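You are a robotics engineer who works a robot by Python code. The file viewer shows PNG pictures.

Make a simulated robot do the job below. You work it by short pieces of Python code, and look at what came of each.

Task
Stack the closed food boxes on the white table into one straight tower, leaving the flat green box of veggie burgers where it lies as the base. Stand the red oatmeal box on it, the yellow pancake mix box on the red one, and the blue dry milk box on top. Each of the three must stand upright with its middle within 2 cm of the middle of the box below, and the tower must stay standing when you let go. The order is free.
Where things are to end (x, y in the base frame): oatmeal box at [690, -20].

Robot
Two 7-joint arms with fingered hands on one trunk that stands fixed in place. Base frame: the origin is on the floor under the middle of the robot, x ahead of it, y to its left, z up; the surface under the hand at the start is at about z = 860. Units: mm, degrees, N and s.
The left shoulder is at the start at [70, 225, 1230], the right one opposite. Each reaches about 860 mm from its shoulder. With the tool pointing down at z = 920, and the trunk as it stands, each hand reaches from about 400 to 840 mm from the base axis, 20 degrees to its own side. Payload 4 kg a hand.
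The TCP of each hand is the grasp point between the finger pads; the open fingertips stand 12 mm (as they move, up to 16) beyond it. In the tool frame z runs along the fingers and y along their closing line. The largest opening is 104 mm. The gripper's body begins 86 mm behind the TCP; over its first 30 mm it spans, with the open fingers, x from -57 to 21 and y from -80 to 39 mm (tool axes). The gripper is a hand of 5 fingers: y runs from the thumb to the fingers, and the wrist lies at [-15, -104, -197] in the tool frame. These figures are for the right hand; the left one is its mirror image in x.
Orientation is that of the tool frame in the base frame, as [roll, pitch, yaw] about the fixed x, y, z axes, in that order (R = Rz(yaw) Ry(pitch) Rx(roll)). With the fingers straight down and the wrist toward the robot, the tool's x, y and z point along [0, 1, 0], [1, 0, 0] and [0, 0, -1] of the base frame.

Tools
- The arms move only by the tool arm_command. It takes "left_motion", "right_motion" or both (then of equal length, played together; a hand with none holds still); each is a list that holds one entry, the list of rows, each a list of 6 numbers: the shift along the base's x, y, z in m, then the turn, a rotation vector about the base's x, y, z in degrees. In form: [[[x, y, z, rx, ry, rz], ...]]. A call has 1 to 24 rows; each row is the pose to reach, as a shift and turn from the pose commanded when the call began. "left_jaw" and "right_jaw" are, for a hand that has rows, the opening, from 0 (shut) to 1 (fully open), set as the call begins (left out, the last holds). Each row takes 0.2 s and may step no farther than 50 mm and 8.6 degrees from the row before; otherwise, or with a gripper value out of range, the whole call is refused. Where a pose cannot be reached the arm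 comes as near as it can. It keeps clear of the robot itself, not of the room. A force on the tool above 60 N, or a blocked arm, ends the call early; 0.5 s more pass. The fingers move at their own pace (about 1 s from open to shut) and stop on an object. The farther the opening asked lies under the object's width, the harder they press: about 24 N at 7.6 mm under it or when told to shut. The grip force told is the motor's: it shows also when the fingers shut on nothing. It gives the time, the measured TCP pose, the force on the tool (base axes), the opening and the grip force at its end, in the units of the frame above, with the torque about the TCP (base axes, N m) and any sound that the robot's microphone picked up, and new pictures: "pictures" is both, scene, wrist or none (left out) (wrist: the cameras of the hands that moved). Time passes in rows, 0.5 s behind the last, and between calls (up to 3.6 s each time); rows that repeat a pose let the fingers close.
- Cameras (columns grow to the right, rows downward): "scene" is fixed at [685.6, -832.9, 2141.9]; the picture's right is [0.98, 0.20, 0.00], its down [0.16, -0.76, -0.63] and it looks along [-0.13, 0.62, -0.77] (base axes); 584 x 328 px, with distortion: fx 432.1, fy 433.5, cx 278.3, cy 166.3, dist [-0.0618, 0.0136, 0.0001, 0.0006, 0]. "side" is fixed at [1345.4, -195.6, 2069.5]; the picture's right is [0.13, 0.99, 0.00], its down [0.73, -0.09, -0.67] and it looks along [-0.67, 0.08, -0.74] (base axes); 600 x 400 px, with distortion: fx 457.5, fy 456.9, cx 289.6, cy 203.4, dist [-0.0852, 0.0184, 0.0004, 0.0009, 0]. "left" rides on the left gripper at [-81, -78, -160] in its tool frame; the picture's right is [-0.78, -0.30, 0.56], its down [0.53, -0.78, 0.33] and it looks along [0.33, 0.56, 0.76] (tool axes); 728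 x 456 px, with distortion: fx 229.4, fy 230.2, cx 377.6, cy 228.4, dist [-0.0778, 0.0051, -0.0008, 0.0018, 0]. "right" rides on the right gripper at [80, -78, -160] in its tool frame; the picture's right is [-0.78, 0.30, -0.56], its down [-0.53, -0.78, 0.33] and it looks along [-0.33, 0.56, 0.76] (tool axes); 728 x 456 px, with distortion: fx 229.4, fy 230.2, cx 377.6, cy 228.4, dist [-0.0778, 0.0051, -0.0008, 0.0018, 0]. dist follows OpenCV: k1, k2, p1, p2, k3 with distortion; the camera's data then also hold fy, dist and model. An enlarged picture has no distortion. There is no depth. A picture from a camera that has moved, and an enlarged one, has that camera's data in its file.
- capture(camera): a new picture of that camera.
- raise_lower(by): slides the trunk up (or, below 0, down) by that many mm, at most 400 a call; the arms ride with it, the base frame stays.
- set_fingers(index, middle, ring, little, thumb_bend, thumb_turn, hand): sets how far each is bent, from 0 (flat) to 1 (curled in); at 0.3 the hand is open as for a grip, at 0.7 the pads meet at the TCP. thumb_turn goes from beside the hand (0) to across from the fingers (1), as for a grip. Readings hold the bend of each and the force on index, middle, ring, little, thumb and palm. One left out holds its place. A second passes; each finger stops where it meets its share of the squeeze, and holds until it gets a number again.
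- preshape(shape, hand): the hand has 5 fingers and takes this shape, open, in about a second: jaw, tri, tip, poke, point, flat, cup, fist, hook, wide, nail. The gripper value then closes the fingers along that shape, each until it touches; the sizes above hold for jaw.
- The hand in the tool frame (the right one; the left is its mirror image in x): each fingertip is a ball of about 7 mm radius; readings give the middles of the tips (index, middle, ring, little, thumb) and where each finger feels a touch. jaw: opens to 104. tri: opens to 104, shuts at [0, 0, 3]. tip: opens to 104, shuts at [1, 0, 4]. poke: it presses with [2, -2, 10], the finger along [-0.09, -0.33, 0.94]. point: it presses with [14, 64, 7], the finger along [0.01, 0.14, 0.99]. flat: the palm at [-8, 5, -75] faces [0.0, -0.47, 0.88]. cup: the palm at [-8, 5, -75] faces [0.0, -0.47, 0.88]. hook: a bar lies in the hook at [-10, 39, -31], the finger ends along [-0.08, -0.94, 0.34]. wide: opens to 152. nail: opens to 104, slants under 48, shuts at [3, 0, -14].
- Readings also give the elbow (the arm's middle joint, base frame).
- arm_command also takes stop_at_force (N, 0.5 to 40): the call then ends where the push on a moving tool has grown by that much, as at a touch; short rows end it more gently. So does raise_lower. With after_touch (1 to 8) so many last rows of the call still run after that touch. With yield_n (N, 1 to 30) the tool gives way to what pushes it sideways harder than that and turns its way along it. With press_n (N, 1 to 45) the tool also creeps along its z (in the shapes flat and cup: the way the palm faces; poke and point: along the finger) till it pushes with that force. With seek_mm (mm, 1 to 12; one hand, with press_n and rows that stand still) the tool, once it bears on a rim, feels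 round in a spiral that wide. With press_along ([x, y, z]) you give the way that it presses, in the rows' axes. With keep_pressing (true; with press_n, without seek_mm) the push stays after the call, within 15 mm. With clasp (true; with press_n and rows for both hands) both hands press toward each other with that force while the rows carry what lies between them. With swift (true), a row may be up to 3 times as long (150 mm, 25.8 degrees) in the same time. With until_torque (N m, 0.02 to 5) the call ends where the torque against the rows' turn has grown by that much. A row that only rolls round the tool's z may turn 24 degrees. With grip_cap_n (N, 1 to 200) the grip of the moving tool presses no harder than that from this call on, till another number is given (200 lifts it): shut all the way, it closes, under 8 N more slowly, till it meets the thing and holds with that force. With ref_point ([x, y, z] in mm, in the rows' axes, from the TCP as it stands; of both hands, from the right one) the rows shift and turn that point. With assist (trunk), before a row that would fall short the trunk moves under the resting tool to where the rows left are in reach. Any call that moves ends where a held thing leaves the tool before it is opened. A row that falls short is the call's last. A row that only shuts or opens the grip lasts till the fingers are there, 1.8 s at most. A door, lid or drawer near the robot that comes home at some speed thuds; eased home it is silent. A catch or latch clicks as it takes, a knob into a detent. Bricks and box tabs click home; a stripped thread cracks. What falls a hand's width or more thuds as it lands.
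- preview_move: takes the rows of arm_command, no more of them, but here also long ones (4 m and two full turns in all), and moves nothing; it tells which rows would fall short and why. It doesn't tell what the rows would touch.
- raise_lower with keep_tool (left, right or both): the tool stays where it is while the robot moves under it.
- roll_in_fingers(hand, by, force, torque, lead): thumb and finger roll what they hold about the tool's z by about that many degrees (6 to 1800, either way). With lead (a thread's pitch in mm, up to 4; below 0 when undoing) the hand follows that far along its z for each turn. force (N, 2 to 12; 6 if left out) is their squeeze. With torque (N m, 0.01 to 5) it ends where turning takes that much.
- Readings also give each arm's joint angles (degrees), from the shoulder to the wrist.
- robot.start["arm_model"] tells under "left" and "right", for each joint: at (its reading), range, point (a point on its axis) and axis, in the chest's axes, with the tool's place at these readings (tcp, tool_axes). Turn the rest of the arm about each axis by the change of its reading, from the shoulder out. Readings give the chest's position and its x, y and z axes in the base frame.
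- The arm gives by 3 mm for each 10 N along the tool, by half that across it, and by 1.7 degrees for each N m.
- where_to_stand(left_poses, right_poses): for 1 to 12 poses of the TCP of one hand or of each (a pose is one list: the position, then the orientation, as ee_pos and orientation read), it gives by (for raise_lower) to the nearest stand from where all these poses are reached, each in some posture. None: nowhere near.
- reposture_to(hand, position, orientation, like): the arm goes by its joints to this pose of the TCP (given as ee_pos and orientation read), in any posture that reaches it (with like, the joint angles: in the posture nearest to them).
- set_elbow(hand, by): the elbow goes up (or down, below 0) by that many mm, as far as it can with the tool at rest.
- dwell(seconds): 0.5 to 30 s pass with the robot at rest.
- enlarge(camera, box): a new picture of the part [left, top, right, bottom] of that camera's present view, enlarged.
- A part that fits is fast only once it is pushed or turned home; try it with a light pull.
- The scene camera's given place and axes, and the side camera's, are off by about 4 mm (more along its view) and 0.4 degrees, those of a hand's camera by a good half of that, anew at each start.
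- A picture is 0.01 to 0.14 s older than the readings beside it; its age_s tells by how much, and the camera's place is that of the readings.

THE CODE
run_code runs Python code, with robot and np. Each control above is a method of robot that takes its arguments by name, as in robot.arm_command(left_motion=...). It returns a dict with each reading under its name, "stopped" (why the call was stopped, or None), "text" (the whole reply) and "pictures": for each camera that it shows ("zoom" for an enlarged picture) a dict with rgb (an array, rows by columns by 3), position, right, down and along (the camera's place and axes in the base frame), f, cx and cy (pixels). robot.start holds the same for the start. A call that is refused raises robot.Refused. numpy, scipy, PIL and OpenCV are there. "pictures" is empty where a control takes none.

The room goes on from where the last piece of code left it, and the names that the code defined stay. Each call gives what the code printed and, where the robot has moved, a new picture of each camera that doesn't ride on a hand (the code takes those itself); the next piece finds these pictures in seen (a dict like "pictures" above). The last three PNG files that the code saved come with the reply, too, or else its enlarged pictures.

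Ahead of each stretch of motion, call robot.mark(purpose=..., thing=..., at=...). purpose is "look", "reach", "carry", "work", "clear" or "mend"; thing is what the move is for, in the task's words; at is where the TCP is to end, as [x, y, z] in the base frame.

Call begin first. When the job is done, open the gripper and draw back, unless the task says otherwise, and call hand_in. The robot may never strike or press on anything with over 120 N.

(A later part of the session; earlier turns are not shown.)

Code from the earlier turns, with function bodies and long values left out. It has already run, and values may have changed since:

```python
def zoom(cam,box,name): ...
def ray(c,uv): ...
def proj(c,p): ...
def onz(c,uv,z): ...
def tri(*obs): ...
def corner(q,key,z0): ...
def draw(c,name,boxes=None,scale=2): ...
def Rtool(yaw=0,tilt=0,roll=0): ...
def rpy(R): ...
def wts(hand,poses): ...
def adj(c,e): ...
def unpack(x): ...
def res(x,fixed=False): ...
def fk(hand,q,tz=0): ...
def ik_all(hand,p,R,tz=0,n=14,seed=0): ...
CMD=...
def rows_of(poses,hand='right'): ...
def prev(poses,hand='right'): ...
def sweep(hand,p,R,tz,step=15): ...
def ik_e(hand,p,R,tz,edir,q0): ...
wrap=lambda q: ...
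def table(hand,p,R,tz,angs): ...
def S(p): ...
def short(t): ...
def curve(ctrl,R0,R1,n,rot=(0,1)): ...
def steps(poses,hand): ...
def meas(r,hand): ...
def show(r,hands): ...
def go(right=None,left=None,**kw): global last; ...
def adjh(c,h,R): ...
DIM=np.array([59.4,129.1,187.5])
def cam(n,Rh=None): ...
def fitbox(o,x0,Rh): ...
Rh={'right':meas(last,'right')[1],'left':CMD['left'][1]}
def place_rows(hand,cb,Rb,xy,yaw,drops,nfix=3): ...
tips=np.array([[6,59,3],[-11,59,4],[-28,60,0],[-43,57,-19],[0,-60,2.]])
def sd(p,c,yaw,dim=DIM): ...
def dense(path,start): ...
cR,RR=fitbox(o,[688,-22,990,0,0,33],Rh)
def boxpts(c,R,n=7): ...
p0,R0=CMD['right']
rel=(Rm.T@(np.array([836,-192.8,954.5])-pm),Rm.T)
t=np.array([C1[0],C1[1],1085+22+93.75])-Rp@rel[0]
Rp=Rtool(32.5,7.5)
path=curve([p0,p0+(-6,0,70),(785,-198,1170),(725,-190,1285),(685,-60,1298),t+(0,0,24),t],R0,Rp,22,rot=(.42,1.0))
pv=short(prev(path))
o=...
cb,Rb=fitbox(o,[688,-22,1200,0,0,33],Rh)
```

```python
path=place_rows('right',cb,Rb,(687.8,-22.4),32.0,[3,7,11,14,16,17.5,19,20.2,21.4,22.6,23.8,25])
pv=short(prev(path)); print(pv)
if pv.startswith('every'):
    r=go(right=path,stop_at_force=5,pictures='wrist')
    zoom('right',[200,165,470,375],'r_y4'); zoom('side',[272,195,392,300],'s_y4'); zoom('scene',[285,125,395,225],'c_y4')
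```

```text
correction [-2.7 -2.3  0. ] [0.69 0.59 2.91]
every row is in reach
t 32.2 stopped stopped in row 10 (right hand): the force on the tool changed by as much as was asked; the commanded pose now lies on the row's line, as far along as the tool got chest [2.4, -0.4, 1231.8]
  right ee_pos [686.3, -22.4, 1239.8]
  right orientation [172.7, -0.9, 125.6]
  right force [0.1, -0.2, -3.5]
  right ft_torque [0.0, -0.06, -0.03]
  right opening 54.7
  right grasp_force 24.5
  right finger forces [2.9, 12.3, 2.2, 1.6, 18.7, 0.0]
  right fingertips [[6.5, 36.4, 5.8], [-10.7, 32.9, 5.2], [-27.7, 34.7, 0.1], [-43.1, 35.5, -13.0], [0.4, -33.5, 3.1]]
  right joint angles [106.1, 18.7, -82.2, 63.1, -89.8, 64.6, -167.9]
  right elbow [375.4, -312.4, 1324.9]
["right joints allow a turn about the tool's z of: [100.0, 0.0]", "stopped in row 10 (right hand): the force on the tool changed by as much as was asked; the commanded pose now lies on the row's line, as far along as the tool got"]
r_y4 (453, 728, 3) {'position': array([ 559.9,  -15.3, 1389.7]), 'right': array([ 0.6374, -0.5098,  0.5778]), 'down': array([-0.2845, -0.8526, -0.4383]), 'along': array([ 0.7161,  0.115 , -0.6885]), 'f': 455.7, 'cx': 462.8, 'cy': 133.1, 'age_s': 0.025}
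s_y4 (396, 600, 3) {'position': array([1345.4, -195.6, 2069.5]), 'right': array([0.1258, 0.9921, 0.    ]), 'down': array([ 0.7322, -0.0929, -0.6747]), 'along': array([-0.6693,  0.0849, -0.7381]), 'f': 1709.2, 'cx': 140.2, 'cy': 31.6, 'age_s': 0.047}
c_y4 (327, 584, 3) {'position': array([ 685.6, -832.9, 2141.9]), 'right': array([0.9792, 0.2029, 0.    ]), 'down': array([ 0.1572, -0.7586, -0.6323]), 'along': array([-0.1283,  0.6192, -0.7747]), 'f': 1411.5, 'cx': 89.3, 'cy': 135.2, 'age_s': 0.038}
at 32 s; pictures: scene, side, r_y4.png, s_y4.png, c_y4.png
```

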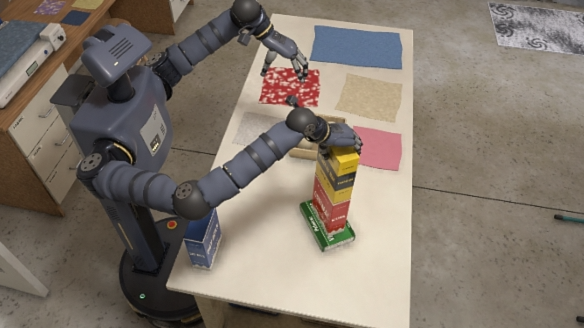

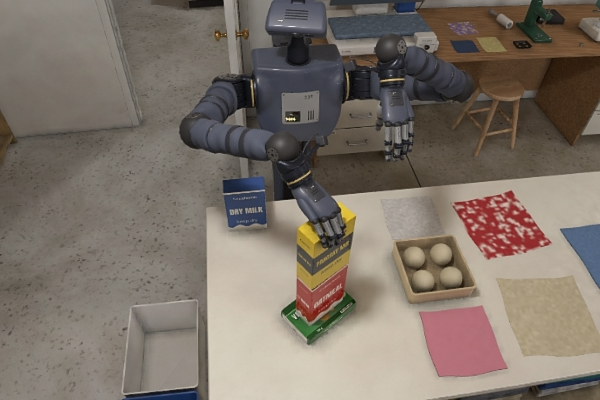

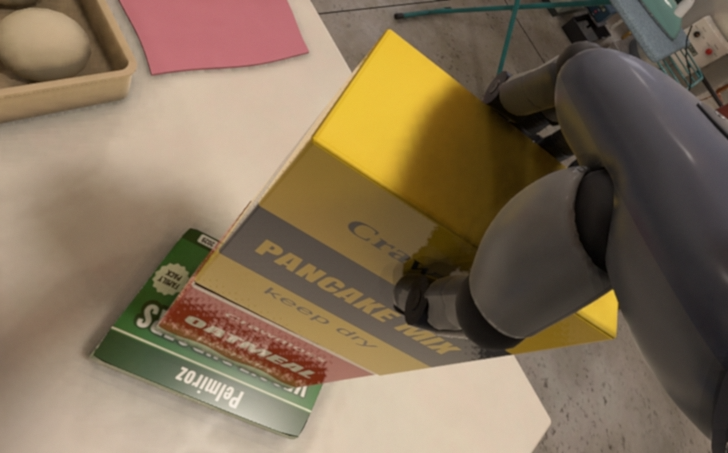

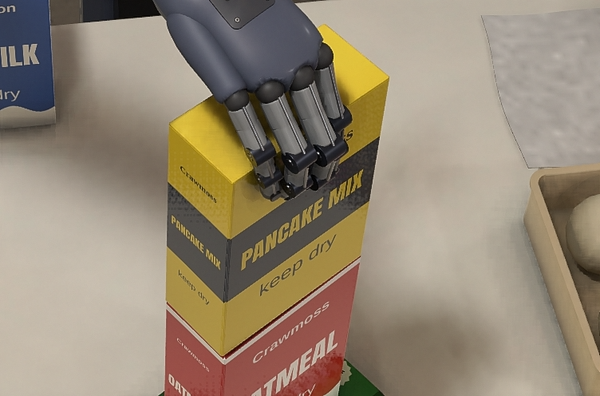

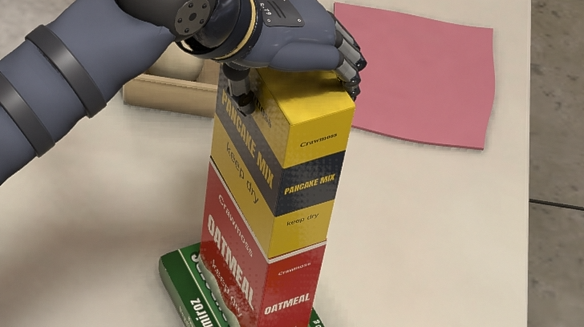

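```python
for roll,tz in ((20,100),(25,100),(20,150),(25,150),(20,215)):
    print('PICK roll',roll,'tz',tz); table('left',(319,-208,1022),Rtool(0,0,-roll),tz,range(125,49,-25))
for roll,tz in ((22,100),(22,150),(22,215)):
    print('PLACE roll',roll,'tz',tz); table('left',(688,-22,1455),Rtool(33,0,-roll),tz,range(100,24,-25))
pR,RRt=CMD['right']
for tz in (100,130,160,200):
  for roll,s,d in ((15,0,30),(20,0,27),(25,4,25),(30,8,24)):
        g=np.array((320,-208+s,1049-d)); Rg=Rtool(0,0,-roll); Rp=Rtool(33,0,-roll)
        t=np.array((690-s*np.sin(np.radians(33)),-21+s*np.cos(np.radians(33)),1460-d))
        seq=[((420,40,1220+tz*.5),Rtool(0,0,-roll*.6)),(g-Rg[:,2]*75,Rg),(g,Rg),(g+(5,0,30),Rg),((420,-130,1200),Rtool(10,0,-roll)),((520,-70,1400),Rp),(t+(-60,-20,40),Rp),(t+(0,0,20),Rp),(t,Rp),(t-Rp[:,2]*80,Rp)]
        rs=[((520,-380,1260),Rtool(0,5))]*len(seq)
        tx=robot.preview_move(left_motion=[rows_of([(S(p),R) for p,R in seq],'left')],right_motion=[rows_of(rs,'right')])['text']
        print(tz,roll,short(tx))
```

```text
PICK roll 20 tz 100
W [ 215. -126. 1202.] dist 400.0
125 [ 105.  -25. -120.  110. -131.   71.  -21.] margin -2.0 j 2 elbow [ 356.   70. 1397.] 
100 [  86.  -16. -112.  110. -141.   85.  -36.] margin 7.0 j 2 elbow [ 382.  115. 1302.] 
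75 [  67.  -10. -101.  110. -155.   97.  -54.] margin 9.0 j 5 elbow [ 365.  146. 1200.] 
50 [  47.   -9.  -89.  110. -172.  103.  -75.] margin -8.0 j 5 elbow [ 307.  155. 1109.] 
PICK roll 25 tz 100
W [ 215. -111. 1194.] dist 389.0
125 [ 104.  -23. -122.  113. -137.   70.  -15.] margin -0.0 j 2 elbow [ 361.   78. 1394.] 
100 [  86.  -14. -113.  113. -146.   83.  -32.] margin 9.0 j 2 elbow [ 385.  127. 1298.] 
75 [  66.   -8. -102.  113. -159.   93.  -51.] margin 5.0 j 5 elbow [ 366.  160. 1195.] 
50 [  46.   -6.  -90.  113. -174.   98.  -72.] margin -10.0 j 5 elbow [ 306.  172. 1103.] 
PICK roll 20 tz 150
W [ 215. -126. 1202.] dist 418.0
125 [  99.  -28. -128.  106. -136.   69.  -18.] margin -5.0 j 2 elbow [ 354.   56. 1411.] 
100 [  81.  -17. -118.  106. -147.   82.  -34.] margin 6.0 j 2 elbow [ 376.  110. 1323.] 
75 [  63.  -10. -107.  106. -160.   92.  -53.] margin 4.0 j 5 elbow [ 355.  150. 1228.] 
50 [  44.   -6.  -93.  106. -176.   96.  -73.] margin -12.0 j 5 elbow [ 295.  168. 1144.] 
PICK roll 25 tz 150
W [ 215. -111. 1194.] dist 409.0
125 [  98.  -26. -129.  108. -143.   69.  -12.] margin -3.0 j 2 elbow [ 359.   64. 1406.] 
100 [  80.  -15. -120.  108. -152.   80.  -30.] margin 8.0 j 2 elbow [ 379.  121. 1318.] 
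75 [  62.   -7. -108.  108. -164.   88.  -49.] margin -0.0 j 5 elbow [ 356.  164. 1223.] 
50 [  43.   -3.  -94.  108. -178.   91.  -70.] margin -14.0 j 5 elbow [ 294.  184. 1139.] 
PICK roll 20 tz 215
W [ 215. -126. 1202.] dist 450.0
125 [  89.  -31. -137.   98. -142.   67.  -15.] margin -8.0 j 2 elbow [ 347.   43. 1426.] 
100 [  74.  -19. -126.   98. -153.   78.  -32.] margin 4.0 j 2 elbow [ 363.  103. 1350.] 
75 [  58.  -10. -113.   98. -166.   85.  -50.] margin -2.0 j 5 elbow [ 339.  151. 1266.] 
50 [ 40.  -5. -98.  98. 180.  87. -69.] margin -16.0 j 5 elbow [ 279.  177. 1193.] 
PLACE roll 22 tz 100
W [ 553.   -5. 1632.] dist 613.0
100 [ 121.   -2.  -87.   41. -103.   87.  -97.] margin 21.0 j 2 elbow [ 353.  193. 1501.] 
75 [ 113.   -4.  -64.   41. -126.   95. -101.] margin 19.0 j 2 elbow [ 370.  183. 1465.] 
50 [ 106.   -9.  -41.   41. -151.  101. -108.] margin 13.0 j 5 elbow [ 378.  158. 1434.] 
25 [ 102.  -17.  -19.   41. -176.  104. -117.] margin -12.0 j 5 elbow [ 375.  123. 1412.] 
PLACE roll 22 tz 150
W [ 553.   -5. 1632.] dist 590.0
100 [ 117.    3.  -89.   53. -105.   85.  -90.] margin 26.0 j 2 elbow [ 365.  221. 1531.] 
75 [ 106.    1.  -66.   53. -128.   95.  -95.] margin 20.0 j 6 elbow [ 385.  209. 1481.] 
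50 [  98.   -6.  -44.   53. -151.  103. -104.] margin 12.0 j 6 elbow [ 393.  177. 1438.] 
25 [  92.  -15.  -22.   53. -176.  106. -115.] margin -12.0 j 5 elbow [ 387.  132. 1408.] 
PLACE roll 22 tz 215
W [ 553.   -5. 1632.] dist 565.0
100 [ 112.    7.  -91.   64. -109.   82.  -82.] margin 30.0 j 2 elbow [ 378.  243. 1567.] 
75 [  99.    4.  -68.   64. -130.   94.  -89.] margin 21.0 j 6 elbow [ 396.  231. 1506.] 
50 [  89.   -2.  -46.   64. -153.  102.  -99.] margin 11.0 j 5 elbow [ 400.  196. 1451.] 
25 [  81.  -13.  -26.   64. -177.  106. -113.] margin -13.0 j 5 elbow [ 390.  143. 1413.] 
100 15 left row 10 (row 10: the arm would meet the robot's body; short by 22.0 mm and 0.0 degrees
100 20 every row is in reach
100 25 every row is in reach
100 30 every row is in reach
130 15 every row is in reach
130 20 every row is in reach
130 25 every row is in reach
130 30 every row is in reach
160 15 every row is in reach
160 20 every row is in reach
160 25 every row is in reach
160 30 every row is in reach
200 15 every row is in reach
200 20 every row is in reach
200 25 every row is in reach
200 30 every row is in reach
at 32 s; pictures: scene, side
```

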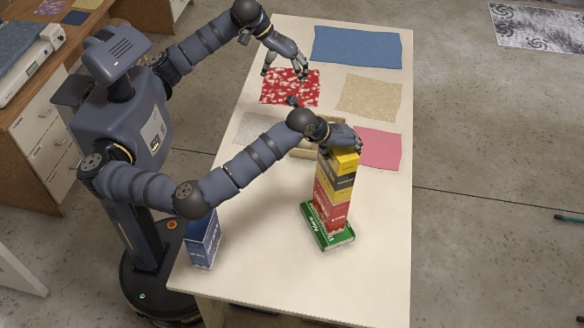

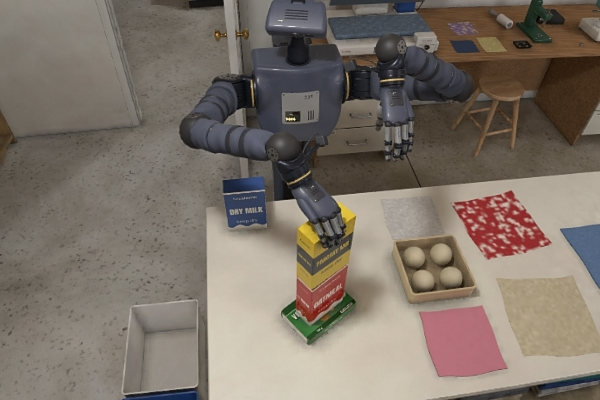

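```python
robot.mark(purpose='clear',thing='yellow pancake mix box',at=(CMD['right'][0]+(0,0,150)).tolist())
r=go(right=[CMD['right']],right_jaw=1.0)
if r['right_opening']>95 and not r['stopped']:
    r=robot.raise_lower(by=150); last=r; show(r,['right','left'])
    for h in('right','left'): CMD[h]=meas(r,h)
    zoom('side',[262,195,402,350],'s_t1'); zoom('scene',[275,125,395,255],'c_t1'); zoom('left',[440,130,640,290],'l_t1')
```

```text
t 34.5 stopped None chest [0.6, 0.1, 1231.0]
  right ee_pos [686.1, -21.7, 1239.0]
  right orientation [172.7, -0.9, 125.6]
  right force [-0.1, 0.0, -0.3]
  right ft_torque [-0.01, 0.01, -0.02]
  right opening 97.3
  right grasp_force 0.1
  right finger forces [0.1, 0.1, 0.0, 0.1, 0.0, 0.1]
  right fingertips [[6.2, 60.1, 2.4], [-11.1, 59.5, 3.9], [-28.1, 58.9, -0.5], [-43.0, 57.3, -18.8], [-0.2, -58.5, 0.6]]
  right joint angles [106.0, 18.5, -82.1, 62.7, -89.7, 64.6, -168.2]
  right elbow [374.5, -312.2, 1321.3]
["right joints allow a turn about the tool's z of: [100.0, 0.0]"]
t 37.0 stopped None chest [0.3, 0.1, 1378.7]
  right ee_pos [687.0, -23.1, 1388.2]
  right orientation [172.7, -0.9, 125.6]
  right force [0.4, -0.2, -0.2]
  right ft_torque [-0.03, 0.02, -0.05]
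  right opening 94.7
  right grasp_force 0.0
  right finger forces [0.0, 0.0, 0.0, 0.0, 0.0, 0.0]
  right fingertips [[6.4, 59.3, 2.2], [-11.1, 59.5, 3.9], [-28.1, 58.9, -0.5], [-43.0, 57.3, -18.8], [-0.2, -58.5, 0.6]]
  right joint angles [106.2, 18.6, -82.2, 62.7, -89.6, 64.7, -168.2]
  right elbow [375.4, -310.9, 1471.3]
  left ee_pos [494.8, 156.6, 1483.2]
  left orientation [-179.9, 0.1, 90.0]
  left force [0.3, -0.4, 0.7]
  left ft_torque [-0.05, 0.0, -0.01]
  left opening 103.4
  left grasp_force 0.2
  left finger forces [0.0, 0.0, 0.0, 0.0, 0.0, 0.0]
  left fingertips [[-5.7, 58.4, 3.0], [10.6, 59.2, 3.9], [28.1, 60.1, -0.2], [42.6, 57.1, -19.4], [-0.1, -59.0, 2.1]]
  left joint angles [116.5, 38.4, -67.3, 99.9, -95.6, 107.2, -120.9]
  left elbow [309.3, 417.1, 1507.0]
[]
s_t1 (396, 600, 3) {'position': array([1345.4, -195.6, 2069.5]), 'right': array([0.1258, 0.9921, 0.    ]), 'down': array([ 0.7322, -0.0929, -0.6747]), 'along': array([-0.6693,  0.0849, -0.7381]), 'f': 1151.5, 'cx': 191.8, 'cy': 21.2, 'age_s': 0.028}
c_t1 (327, 584, 3) {'position': array([ 685.6, -832.9, 2141.9]), 'right': array([0.9792, 0.2029, 0.    ]), 'down': array([ 0.1572, -0.7586, -0.6323]), 'along': array([-0.1283,  0.6192, -0.7747]), 'f': 1084.3, 'cx': 148.8, 'cy': 103.8, 'age_s': 0.043}
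l_t1 (453, 728, 3) {'position': array([ 416.2,   74.8, 1642.7]), 'right': array([-0.2947, -0.7774, -0.5556]), 'down': array([-0.7768,  0.5336, -0.3343]), 'along': array([ 0.5564,  0.3332, -0.7612]), 'f': 572.0, 'cx': -87.7, 'cy': 278.9, 'age_s': 0.036}
at 38 s; pictures: scene, side, s_t1.png, c_t1.png, l_t1.png
```

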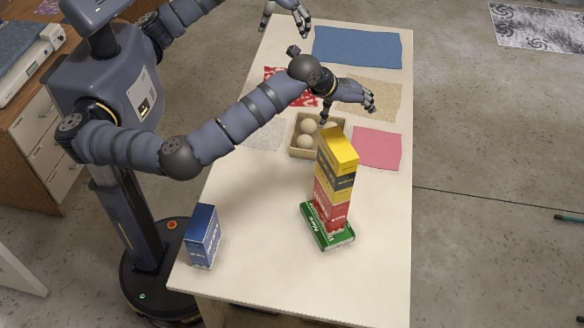

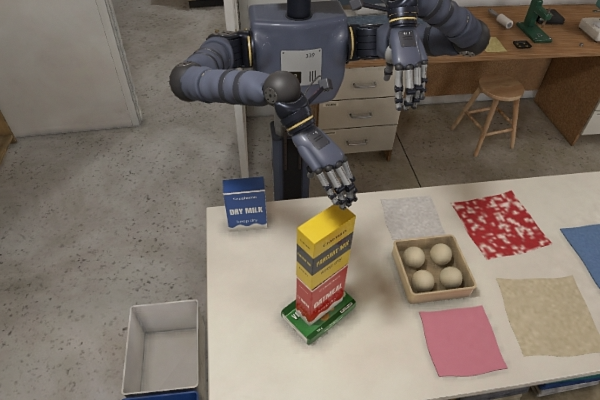

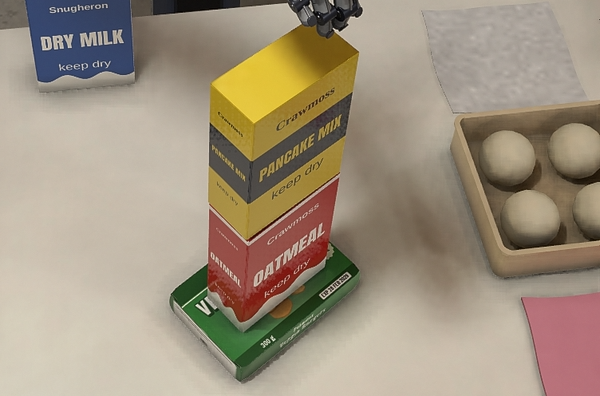

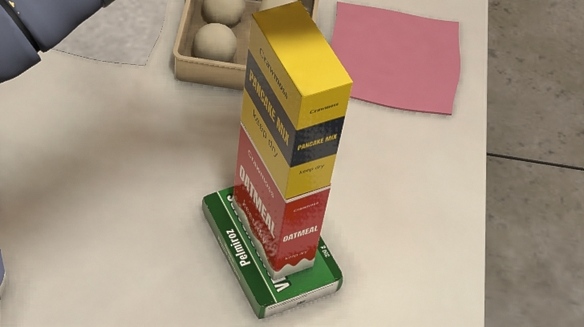

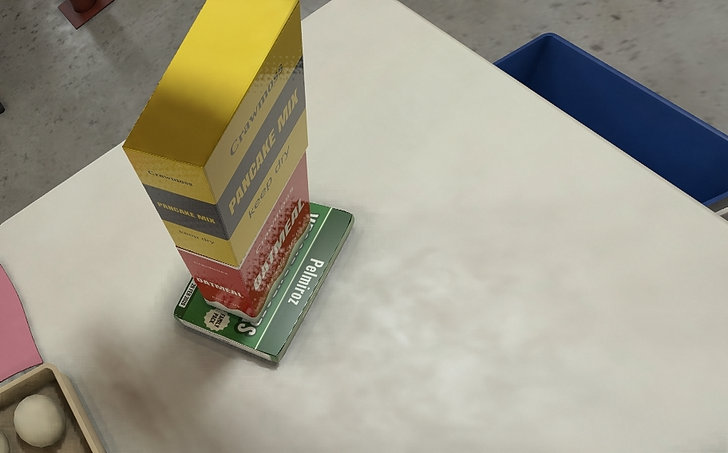

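```python
Rh['left']=meas(last,'left')[1]
o=[('s_t1',(-1,-1,1),(211,83)),('s_t1',(1,-1,1),(253,123)),('s_t1',(1,1,1),(360,52)),('s_t1',(1,-1,0),(246,242)),('s_t1',(-1,-1,0),(208,204)),('s_t1',(1,1,0),(339,173)),
('c_t1',(-1,-1,1),(302,98)),('c_t1',(1,-1,1),(353,83)),('c_t1',(-1,1,1),(251,14)),('c_t1',(-1,-1,0),(285,200)),('c_t1',(1,-1,0),(331,186)),('c_t1',(-1,1,0),(241,122)),
('l_t1',(1,1,1),(122,147)),('l_t1',(-1,1,1),(204,167)),('l_t1',(-1,1,0),(238,267)),('l_t1',(1,1,0),(176,247)),('l_t1',(-1,-1,0),(308,146))]
cY,RY=fitbox(o,[688,-22,1180,0,0,33],Rh)
ROLL=19
g=np.array([319.5,-208.5,1020.]); Rg=Rtool(0,0,-ROLL); p0,R0=CMD['left']
n=21
lpath=curve([p0,(440,70,1330),(335,-120,1200),g-Rg[:,2]*80,g],R0,Rg,n,rot=(.05,.8))
pr,Rr=CMD['right']
rpath=curve([pr,(640,-150,1410),(530,-390,1400)],Rr,Rtool(0,5),16); rpath+= [rpath[-1]]*(n-16)
print(steps(lpath,'left'),steps(rpath,'right'),[p.round(0).tolist() for p,_ in lpath])
tipsL=tips*(-1,1,1)
print('clear',min(sd(p+tipsL@R.T,(317,-207.5,955.5),0).min()-7 for p,R in dense(lpath,CMD['left'])))
tx=robot.preview_move(left_motion=[rows_of(lpath,'left')],right_motion=[rows_of(rpath,'right')])['text']; print(tx)
if tx.startswith('every'):
    robot.mark(purpose='reach',thing='blue dry milk box',at=g.tolist())
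    r=go(left=lpath,right=rpath,left_jaw=1.0,pictures='wrist')
    zoom('left',[270,150,560,375],'l_b1'); zoom('side',[205,150,315,240],'s_b1'); zoom('scene',[150,170,270,275],'c_b1')
```

```text
centre [ 687.2  -24.4 1179.4] roll,pitch,yaw [-0.26 -0.16 32.28] bottom [ 687.6  -24.6 1085.7] top [ 686.7  -24.2 1273.2] rms mm 1.02 max 2.2
(np.float64(38.1), np.float64(2.3)) (np.float64(32.0), np.float64(2.9)) [[493.0, 154.0, 1478.0], [488.0, 146.0, 1465.0], [480.0, 133.0, 1443.0], [469.0, 115.0, 1417.0], [457.0, 95.0, 1389.0], [444.0, 73.0, 1361.0], [430.0, 49.0, 1334.0], [416.0, 25.0, 1309.0], [402.0, -1.0, 1284.0], [388.0, -27.0, 1260.0], [374.0, -54.0, 1237.0], [361.0, -80.0, 1213.0], [349.0, -107.0, 1189.0], [338.0, -131.0, 1162.0], [330.0, -153.0, 1133.0], [324.0, -172.0, 1104.0], [321.0, -186.0, 1076.0], [320.0, -196.0, 1053.0], [320.0, -203.0, 1035.0], [320.0, -207.0, 1024.0], [320.0, -208.0, 1020.0]]
clear 20.26461158730995
every row is in reach
left fingertips at the last pose, as now bent (base frame): [[377.0, -216.0, 1019.0], [378.0, -200.0, 1013.0], [379.0, -183.0, 1011.0], [376.0, -162.0, 1024.0], [260.0, -210.0, 1018.0]]
right fingertips at the last pose, as now bent (base frame): [[589.0, -383.0, 1404.0], [589.0, -400.0, 1402.0], [588.0, -417.0, 1406.0], [585.0, -432.0, 1425.0], [471.0, -389.0, 1395.0]]
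t 45.2 stopped None chest [-0.1, 0.6, 1381.9]
  right ee_pos [530.3, -389.6, 1401.6]
  right orientation [175.1, 0.1, 90.0]
  right force [0.4, 0.2, -0.2]
  right ft_torque [0.02, 0.03, 0.0]
  right opening 94.7
  right grasp_force 0.1
  right finger forces [0.0, 0.1, 0.1, 0.0, 0.0, 0.0]
  right fingertips [[6.4, 59.3, 2.2], [-11.1, 59.5, 3.9], [-28.1, 58.9, -0.5], [-43.0, 57.3, -18.8], [-0.2, -58.5, 0.6]]
  right joint angles [116.5, 73.1, -84.0, 101.8, -96.2, 82.2, -151.2]
  right elbow [170.7, -538.6, 1435.3]
  left ee_pos [317.7, -210.7, 1020.8]
  left orientation [179.8, 18.9, 89.8]
  left force [0.1, 0.1, 0.4]
  left ft_torque [-0.02, -0.02, 0.0]
  left opening 103.6
  left grasp_force 0.0
  left finger forces [0.1, 0.1, 0.0, 0.0, 0.0, 0.0]
  left fingertips [[-5.7, 58.4, 3.0], [10.6, 59.2, 3.9], [28.1, 60.1, -0.2], [42.6, 57.1, -19.4], [-0.1, -59.0, 2.1]]
  left joint angles [57.0, -9.4, -103.1, 104.2, -164.3, 93.7, -59.0]
  left elbow [338.1, 151.8, 1201.6]
["left joints allow a turn about the tool's z of: [30.0, -20.0]", "right joints allow a turn about the tool's z of: [130.0, -10.0]"]
l_b1 (453, 728, 3) {'position': array([ 239.4, -235.6, 1198. ]), 'right': array([-0.2983, -0.9136, -0.2762]), 'down': array([-0.7747,  0.4008, -0.489 ]), 'along': array([ 0.5575,  0.0681, -0.8274]), 'f': 427.9, 'cx': 284.6, 'cy': 154.4, 'age_s': 0.035}
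s_b1 (396, 600, 3) {'position': array([1345.4, -195.6, 2069.5]), 'right': array([0.1258, 0.9921, 0.    ]), 'down': array([ 0.7322, -0.0929, -0.6747]), 'along': array([-0.6693,  0.0849, -0.7381]), 'f': 1999.6, 'cx': 430.2, 'cy': 234.8, 'age_s': 0.048}
c_b1 (327, 584, 3) {'position': array([ 685.6, -832.9, 2141.9]), 'right': array([0.9792, 0.2029, 0.    ]), 'down': array([ 0.1572, -0.7586, -0.6323]), 'along': array([-0.1283,  0.6192, -0.7747]), 'f': 1337.7, 'cx': 505.2, 'cy': -11.5, 'age_s': 0.03}
at 47 s; pictures: scene, side, l_b1.png, s_b1.png, c_b1.png
```

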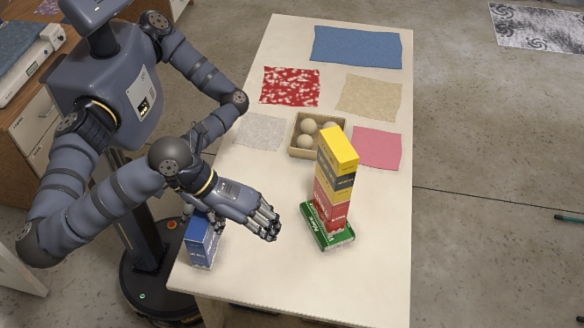

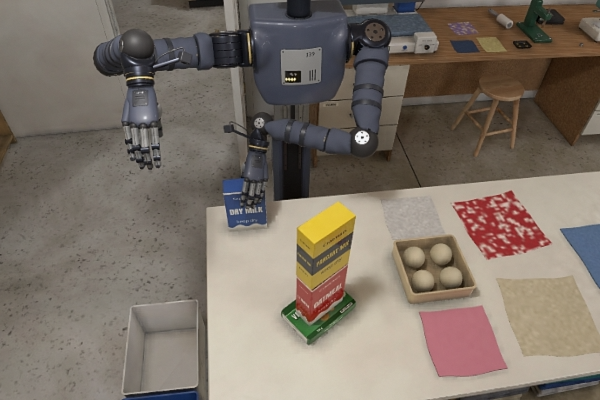

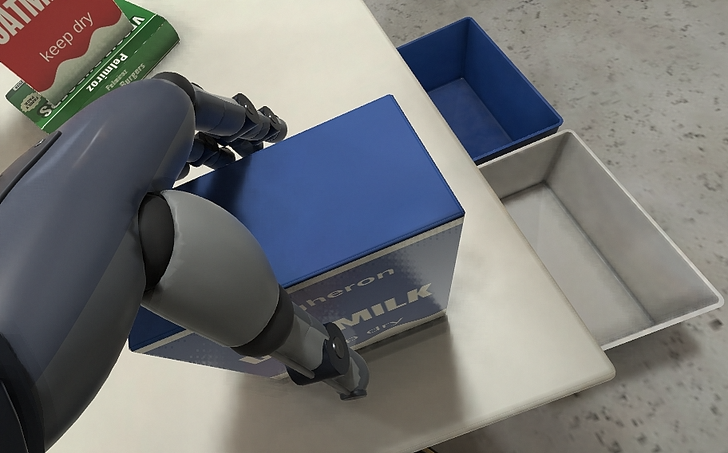

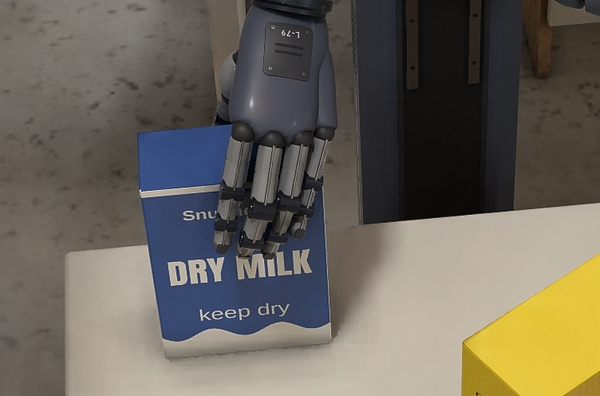

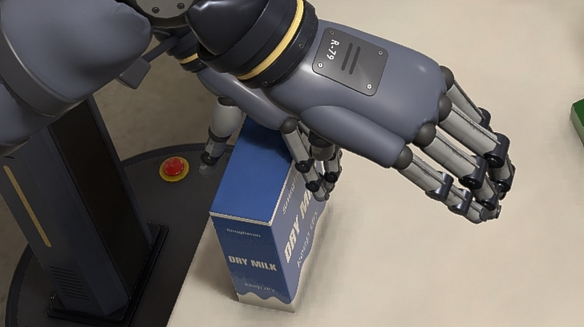

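```python
Rh['left']=meas(last,'left')[1]
o=[('l_b1',(1,-1,1),(391,94)),('l_b1',(-1,-1,1),(465,215)),('l_b1',(-1,1,1),(129,351)),('l_b1',(-1,-1,0),(445,317)),
('s_b1',(-1,-1,1),(137,132)),('s_b1',(1,-1,1),(140,191)),('s_b1',(1,-1,0),(165,359)),('s_b1',(1,1,0),(332,342)),
('c_b1',(-1,-1,1),(209,212)),('c_b1',(1,-1,1),(271,222)),('c_b1',(1,-1,0),(293,312)),('c_b1',(-1,-1,0),(239,302))]
cB,RB=fitbox(o,[317,-207,955,0,0,0],Rh)
p0,R0=CMD['left']; p1=p0+(1.5,1,0)
if np.hypot(cB[0]-317,cB[1]+207.5)<4:
    r=go(left=[(p1,R0)]*11,left_jaw=0.0,pictures='wrist')
    zoom('left',[270,150,560,375],'l_b2')
    p0,R0=CMD['left']; pm,Rm=meas(last,'left')
    rel=(Rm.T@(cB-pm),Rm.T); print('rel',rel[0].round(1))
    Rp=Rtool(32.5,0,-ROLL); C2=np.array([687.3,-23.5])
    t=np.array([C2[0],C2[1],1273.2+22+93.75])-Rp@rel[0]
    path=curve([p0,p0+(3,3,70),(410,-160,1290),(520,-95,1480),(660,-30,1500),t+(0,0,24),t],R0,Rp,24,rot=(.12,.85))
    cl=[sd(boxpts(p+R@rel[0],R@rel[1],13),cY,32.3).min() for p,R in dense(path,CMD['left'])]
    print(steps(path,'left'),[p.round(0).tolist() for p,_ in path]); print(short(prev(path,'left')),np.round(cl[::5]),min(cl))
```

```text
centre [ 317.  -207.3  956.1] roll,pitch,yaw [ 0.15  0.46 -0.3 ] bottom [ 316.3 -207.1  862.4] top [ 317.8 -207.6 1049.9] rms mm 0.52 max 1.1
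t 51.2 stopped None chest [0.1, 0.6, 1381.9]
  left ee_pos [319.5, -209.0, 1019.3]
  left orientation [179.9, 18.8, 89.7]
  left force [0.2, 0.1, 0.5]
  left ft_torque [0.0, 0.03, -0.09]
  left opening 50.6
  left grasp_force 24.2
  left finger forces [12.7, 6.6, 3.3, 0.6, 22.9, 0.0]
  left fingertips [[-5.5, 31.2, 4.1], [10.8, 31.5, 4.5], [27.8, 31.2, 0.3], [42.3, 45.1, -13.1], [-0.5, -37.3, 2.7]]
  left joint angles [57.2, -9.0, -103.0, 104.3, -164.1, 93.3, -59.3]
  left elbow [339.1, 153.3, 1204.2]
["left joints allow a turn about the tool's z of: [30.0, -20.0]"]
l_b2 (453, 728, 3) {'position': array([ 242.9, -235.1, 1196.4]), 'right': array([-0.3014, -0.9125, -0.2766]), 'down': array([-0.7736,  0.4036, -0.4885]), 'along': array([ 0.5575,  0.0667, -0.8275]), 'f': 427.9, 'cx': 284.6, 'cy': 154.4, 'age_s': 0.023}
rel [21.9 -2.6 59.2]
(np.float64(37.8), np.float64(3.5)) [[321.0, -207.0, 1025.0], [323.0, -206.0, 1040.0], [327.0, -204.0, 1062.0], [334.0, -200.0, 1091.0], [344.0, -194.0, 1124.0], [357.0, -187.0, 1159.0], [371.0, -180.0, 1193.0], [386.0, -172.0, 1227.0], [401.0, -163.0, 1260.0], [417.0, -154.0, 1293.0], [434.0, -145.0, 1325.0], [452.0, -135.0, 1357.0], [471.0, -124.0, 1388.0], [492.0, -113.0, 1417.0], [516.0, -100.0, 1443.0], [543.0, -86.0, 1465.0], [574.0, -71.0, 1480.0], [605.0, -56.0, 1489.0], [634.0, -43.0, 1491.0], [660.0, -33.0, 1488.0], [679.0, -26.0, 1479.0], [688.0, -24.0, 1465.0], [690.0, -23.0, 1455.0], [690.0, -23.0, 1452.0]]
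every row is in reach [322. 320. 317. 311. 303. 291. 277. 263. 248. 233. 217. 202. 185. 167. 145. 121.  98.  77.  64.  60.  56.  46.  33.  24.] 21.76630251291769
at 52 s; pictures: scene, side, l_b2.png
```

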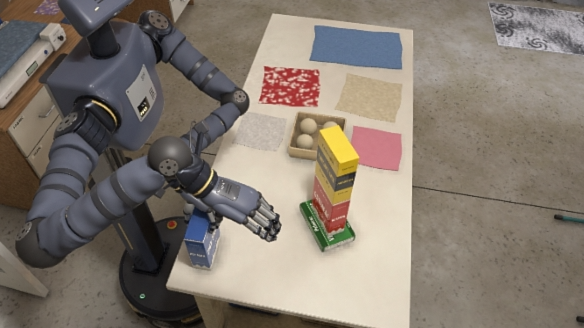

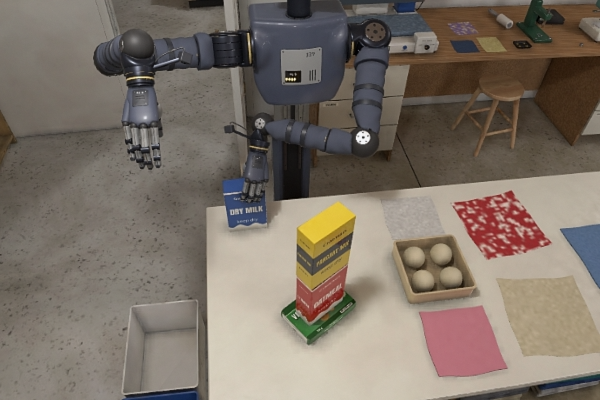

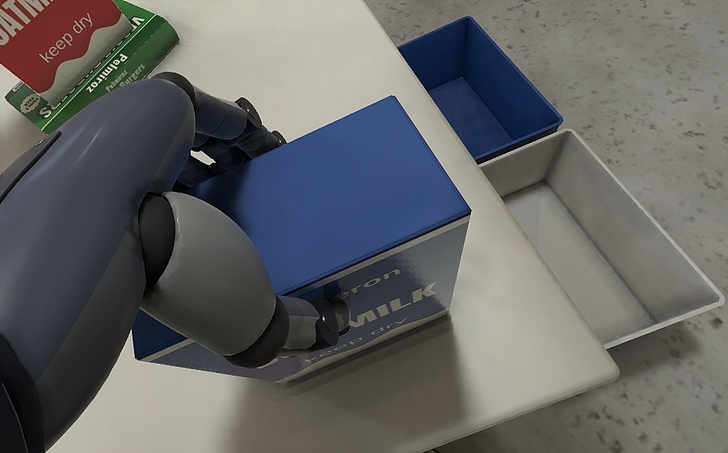

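```python
robot.mark(purpose='carry',thing='blue dry milk box',at=[t[0],t[1],t[2]-22])
r=go(left=path,pictures='wrist')
zoom('left',[270,150,560,375],'l_b3'); zoom('side',[275,135,405,255],'s_b3'); zoom('scene',[285,65,415,180],'c_b3')
```

```text
t 58.3 stopped None chest [0.9, -0.6, 1381.7]
  left ee_pos [688.5, -25.8, 1453.5]
  left orientation [-179.9, 18.9, 122.6]
  left force [0.7, 0.1, -5.5]
  left ft_torque [0.03, 0.01, -0.03]
  left opening 47.2
  left grasp_force 24.1
  left finger forces [12.6, 6.2, 2.9, 1.5, 23.3, 0.0]
  left fingertips [[-5.4, 30.2, 3.7], [10.9, 29.6, 4.0], [28.2, 30.3, 0.2], [43.3, 43.6, -12.6], [0.2, -38.1, 2.9]]
  left joint angles [116.9, -0.2, -88.7, 48.5, -105.2, 86.7, -93.6]
  left elbow [364.0, 204.4, 1529.0]
["left joints allow a turn about the tool's z of: [70.0, -20.0]"]
l_b3 (453, 728, 3) {'position': array([ 637. ,  -88.9, 1629.5]), 'right': array([ 0.2423, -0.9302, -0.2758]), 'down': array([-0.869 , -0.0818, -0.4879]), 'along': array([ 0.4313,  0.3579, -0.8282]), 'f': 427.9, 'cx': 284.6, 'cy': 154.4, 'age_s': 0.051}
s_b3 (396, 600, 3) {'position': array([1345.4, -195.6, 2069.5]), 'right': array([0.1258, 0.9921, 0.    ]), 'down': array([ 0.7322, -0.0929, -0.6747]), 'along': array([-0.6693,  0.0849, -0.7381]), 'f': 1496.8, 'cx': 133.9, 'cy': 225.5, 'age_s': 0.03}
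c_b3 (327, 584, 3) {'position': array([ 685.6, -832.9, 2141.9]), 'right': array([0.9792, 0.2029, 0.    ]), 'down': array([ 0.1572, -0.7586, -0.6323]), 'along': array([-0.1283,  0.6192, -0.7747]), 'f': 1222.8, 'cx': 87.3, 'cy': 288.4, 'age_s': 0.036}
at 60 s; pictures: scene, side, l_b3.png, s_b3.png, c_b3.png
```

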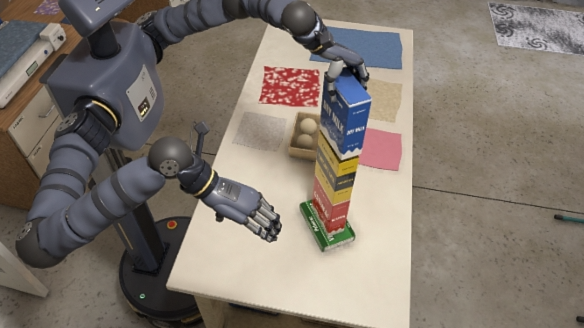

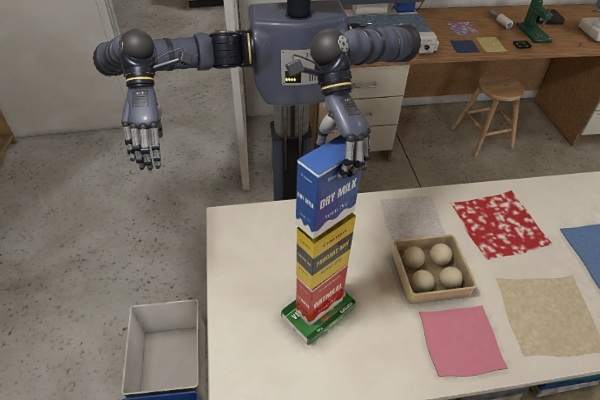

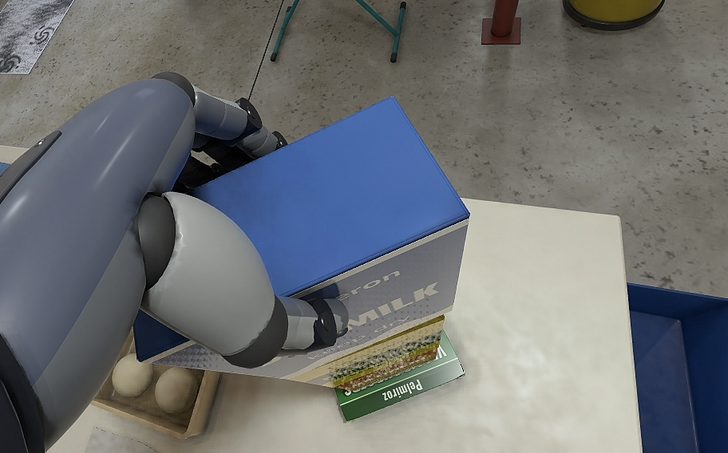

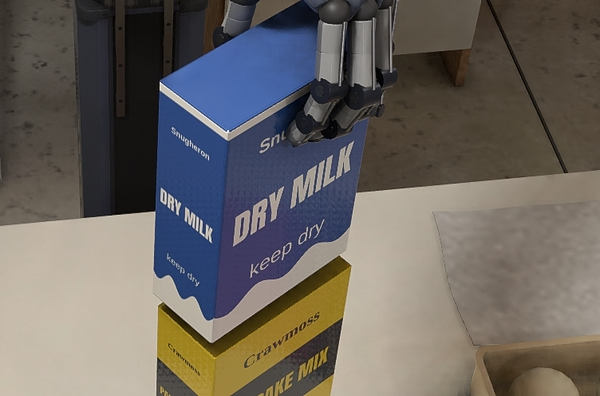

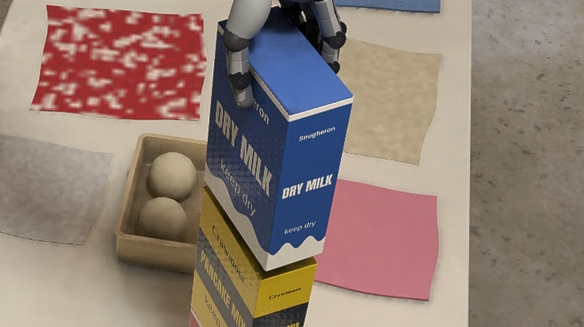

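```python
Rh['left']=meas(last,'left')[1]
o=[('s_b3',(-1,-1,1),(159,81)),('s_b3',(1,-1,1),(228,132)),('s_b3',(1,-1,0),(212,343)),('s_b3',(-1,-1,0),(153,293)),('s_b3',(1,1,0),(346,250)),
('c_b3',(-1,-1,1),(289,116)),('c_b3',(1,-1,1),(354,96)),('c_b3',(-1,1,1),(218,22)),('c_b3',(-1,-1,0),(266,271)),('c_b3',(1,-1,0),(323,252)),('c_b3',(-1,1,0),(204,180)),
('l_b3',(1,-1,1),(392,96)),('l_b3',(-1,-1,1),(470,214)),('l_b3',(-1,1,1),(138,362)),('l_b3',(-1,-1,0),(451,311))]
cb,Rb=fitbox(o,[688,-22,1390,0,0,33],Rh)
fitbox(o[:11],[688,-22,1390,0,0,33],Rh); fitbox(o[11:],[688,-22,1390,0,0,33],Rh)
ob=[('s_b3',(-1,-1,1),(158,306)),('s_b3',(1,-1,1),(215,359)),('s_b3',(1,1,1),(351,265)),('c_b3',(-1,-1,1),(261,279)),('c_b3',(1,-1,1),(317,261)),('c_b3',(-1,1,1),(203,188)),('l_b3',(-1,-1,1),(444,319))]
for n,key,uv in ob:
    p=cY+RY@(np.array([key[0]/2,key[1]/2,.5])*DIM); print(n,key,proj(cam(n,Rh),p).round(1),uv)
```

```text
centre [ 686.7  -26.6 1385.9] roll,pitch,yaw [-1.19 -0.23 33.81] bottom [ 688.1  -28.  1292.2] top [ 685.3  -25.2 1479.7] rms mm 0.72 max 1.6
centre [ 686.1  -26.6 1385.5] roll,pitch,yaw [-1.26 -0.34 33.75] bottom [ 687.8  -28.  1291.8] top [ 684.5  -25.2 1479.2] rms mm 0.55 max 1.2
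centre [ 687.4  -26.1 1386. ] roll,pitch,yaw [-0.84 -0.15 34.05] bottom [ 688.4  -27.1 1292.2] top [ 686.4  -25.1 1479.7] rms mm 0.24 max 0.4
s_b3 (-1, -1, 1) [156.4 306.1] (158, 306)
s_b3 (1, -1, 1) [214.  358.9] (215, 359)
s_b3 (1, 1, 1) [350.9 266.3] (351, 265)
c_b3 (-1, -1, 1) [261.1 282. ] (261, 279)
c_b3 (1, -1, 1) [318.5 264.6] (317, 261)
c_b3 (-1, 1, 1) [203.6 188.2] (203, 188)
l_b3 (-1, -1, 1) [445.6 320.6] (444, 319)
at 60 s; pictures: none, as the robot has not moved
```

```python
path=place_rows('left',cb,Rb,(686.8,-23.0),32.5,[3,7,11,14,16,17.5,19,20.2,21.4,22.6,23.8,25,26.2])
pv=short(prev(path,'left')); print(pv)
if pv.startswith('every'):
    r=go(left=path,stop_at_force=4.5,pictures='wrist')
    zoom('left',[270,150,560,375],'l_b4'); zoom('side',[275,140,405,300],'s_b4'); zoom('scene',[285,70,415,210],'c_b4')
```

```text
correction [ 1.1  2.5 -0. ] [ 0.87  0.84 -1.31]
every row is in reach
t 64.0 stopped stopped in row 9 (left hand): the force on the tool changed by as much as was asked; the commanded pose now lies on the row's line, as far along as the tool got chest [1.3, 0.4, 1382.7]
  left ee_pos [689.4, -21.4, 1436.3]
  left orientation [-179.8, 17.8, 121.4]
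  left force [1.1, -0.7, -2.1]
  left ft_torque [-0.04, -0.02, 0.02]
  left opening 47.2
  left grasp_force 24.4
  left finger forces [11.8, 6.9, 3.4, 0.5, 22.2, 0.0]
  left fingertips [[-5.9, 30.4, 3.7], [10.9, 31.2, 3.5], [27.8, 29.4, -0.4], [43.3, 44.0, -12.2], [0.2, -38.1, 2.9]]
  left joint angles [115.5, 1.2, -89.2, 50.8, -105.3, 85.9, -94.0]
  left elbow [368.7, 213.2, 1523.4]
["left joints allow a turn about the tool's z of: [70.0, -20.0]", "stopped in row 9 (left hand): the force on the tool changed by as much as was asked; the commanded pose now lies on the row's line, as far along as the tool got"]
l_b4 (453, 728, 3) {'position': array([ 638.9,  -85.2, 1613.2]), 'right': array([ 0.2192, -0.9306, -0.2933]), 'down': array([-0.8774, -0.0566, -0.4764]), 'along': array([ 0.4266,  0.3617, -0.8289]), 'f': 427.9, 'cx': 284.6, 'cy': 154.4, 'age_s': 0.028}
s_b4 (396, 600, 3) {'position': array([1345.4, -195.6, 2069.5]), 'right': array([0.1258, 0.9921, 0.    ]), 'down': array([ 0.7322, -0.0929, -0.6747]), 'along': array([-0.6693,  0.0849, -0.7381]), 'f': 1121.6, 'cx': 175.3, 'cy': 156.5, 'age_s': 0.024}
c_b4 (327, 584, 3) {'position': array([ 685.6, -832.9, 2141.9]), 'right': array([0.9792, 0.2029, 0.    ]), 'down': array([ 0.1572, -0.7586, -0.6323]), 'along': array([-0.1283,  0.6192, -0.7747]), 'f': 1005.1, 'cx': 123.8, 'cy': 225.2, 'age_s': 0.043}
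at 65 s; pictures: scene, side, l_b4.png, s_b4.png, c_b4.png
```

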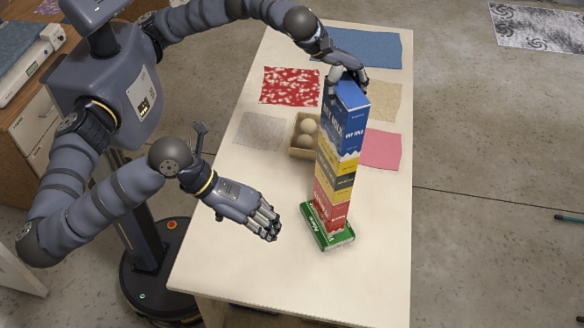

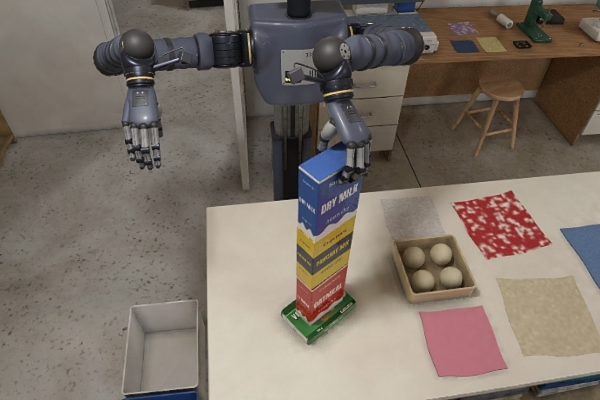

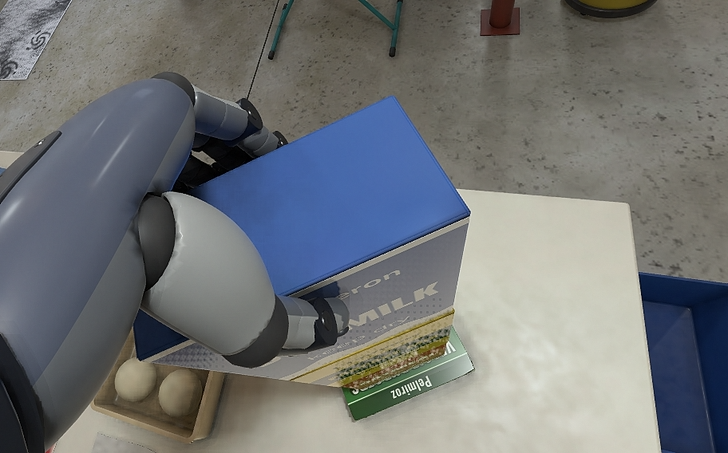

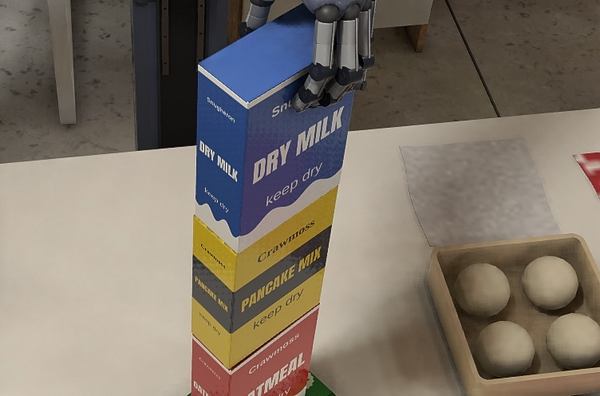

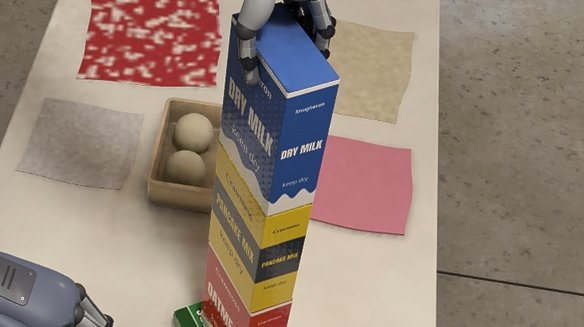

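```python
p0,R0=CMD['left']
end=np.array([540,200,1535.])
path=curve([p0,p0-R0[:,2]*70,p0-R0[:,2]*110+(-15,15,0),(600,130,1550),end],R0,Rtool(5,3,-8),14,rot=(.3,1.0))
cl=[sd(p+tipsL@R.T,(687,-22.5,1367),32.5).min()-7 for p,R in dense(path,CMD['left'])]
print(steps(path,'left'),[p.round(0).tolist() for p,_ in path],np.round(cl[::4]),min(cl)); pv=short(prev(path,'left')); print(pv)
if pv.startswith('every') and min(cl)>15:
    robot.mark(purpose='clear',thing='blue dry milk box',at=end.tolist())
    r=go(left=[CMD['left']],left_jaw=1.0)
    if r['left_opening']>93 and not r['stopped']:
        r=go(left=path)
        zoom('side',[250,135,410,350],'s_f'); zoom('scene',[270,68,410,258],'c_f')
```

```text
(np.float64(29.5), np.float64(5.4)) [[688.0, -20.0, 1443.0], [685.0, -14.0, 1460.0], [679.0, -6.0, 1484.0], [671.0, 8.0, 1509.0], [658.0, 27.0, 1527.0], [644.0, 51.0, 1536.0], [629.0, 76.0, 1542.0], [614.0, 101.0, 1544.0], [597.0, 126.0, 1544.0], [580.0, 149.0, 1543.0], [564.0, 170.0, 1540.0], [551.0, 186.0, 1538.0], [543.0, 197.0, 1536.0], [540.0, 200.0, 1535.0]] [ 21.  21.  21.  23.  34.  47.  60.  70.  81.  92. 103. 116. 129. 143. 156. 167. 175. 178.] 20.561843000083936
every row is in reach
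t 73.7 stopped None chest [0.9, 0.2, 1382.7]
  left ee_pos [690.7, -21.2, 1435.8]
  left orientation [-179.7, 17.8, 121.4]
  left force [0.1, 0.2, -0.1]
  left ft_torque [0.01, 0.01, 0.02]
  left opening 96.6
  left grasp_force 0.0
  left finger forces [0.1, 0.0, 0.0, 0.0, 0.0, 0.0]
  left fingertips [[-5.6, 56.8, 3.5], [11.1, 59.0, 2.7], [28.1, 58.6, 0.3], [43.3, 57.3, -18.9], [-0.2, -59.4, 1.1]]
  left joint angles [115.4, 0.9, -89.2, 50.2, -105.3, 85.8, -94.3]
  left elbow [367.5, 211.6, 1522.9]
["left joints allow a turn about the tool's z of: [70.0, -20.0]"]
t 77.1 stopped None chest [1.1, 0.3, 1382.7]
  left ee_pos [540.2, 200.2, 1535.1]
  left orientation [177.1, 8.0, 94.3]
  left force [0.3, -0.6, -0.3]
  left ft_torque [0.01, -0.02, -0.04]
  left opening 96.6
  left grasp_force 0.1
  left finger forces [0.0, 0.0, 0.1, 0.0, 0.1, 0.0]
  left fingertips [[-5.6, 56.8, 3.5], [11.1, 59.0, 2.7], [28.1, 58.6, 0.3], [43.3, 57.3, -18.9], [-0.2, -59.4, 1.1]]
  left joint angles [125.8, 42.3, -77.9, 87.3, -91.5, 96.5, -127.0]
  left elbow [276.4, 431.4, 1538.8]
["left joints allow a turn about the tool's z of: [40.0, -90.0]"]
s_f (396, 600, 3) {'position': array([1345.4, -195.6, 2069.5]), 'right': array([0.1258, 0.9921, 0.    ]), 'down': array([ 0.7322, -0.0929, -0.6747]), 'along': array([-0.6693,  0.0849, -0.7381]), 'f': 831.0, 'cx': 225.5, 'cy': 125.3, 'age_s': 0.044}
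c_f (327, 584, 3) {'position': array([ 685.6, -832.9, 2141.9]), 'right': array([0.9792, 0.2029, 0.    ]), 'down': array([ 0.1572, -0.7586, -0.6323]), 'along': array([-0.1283,  0.6192, -0.7747]), 'f': 740.5, 'cx': 185.3, 'cy': 169.3, 'age_s': 0.05}
at 78 s; pictures: scene, side, s_f.png, c_f.png
```

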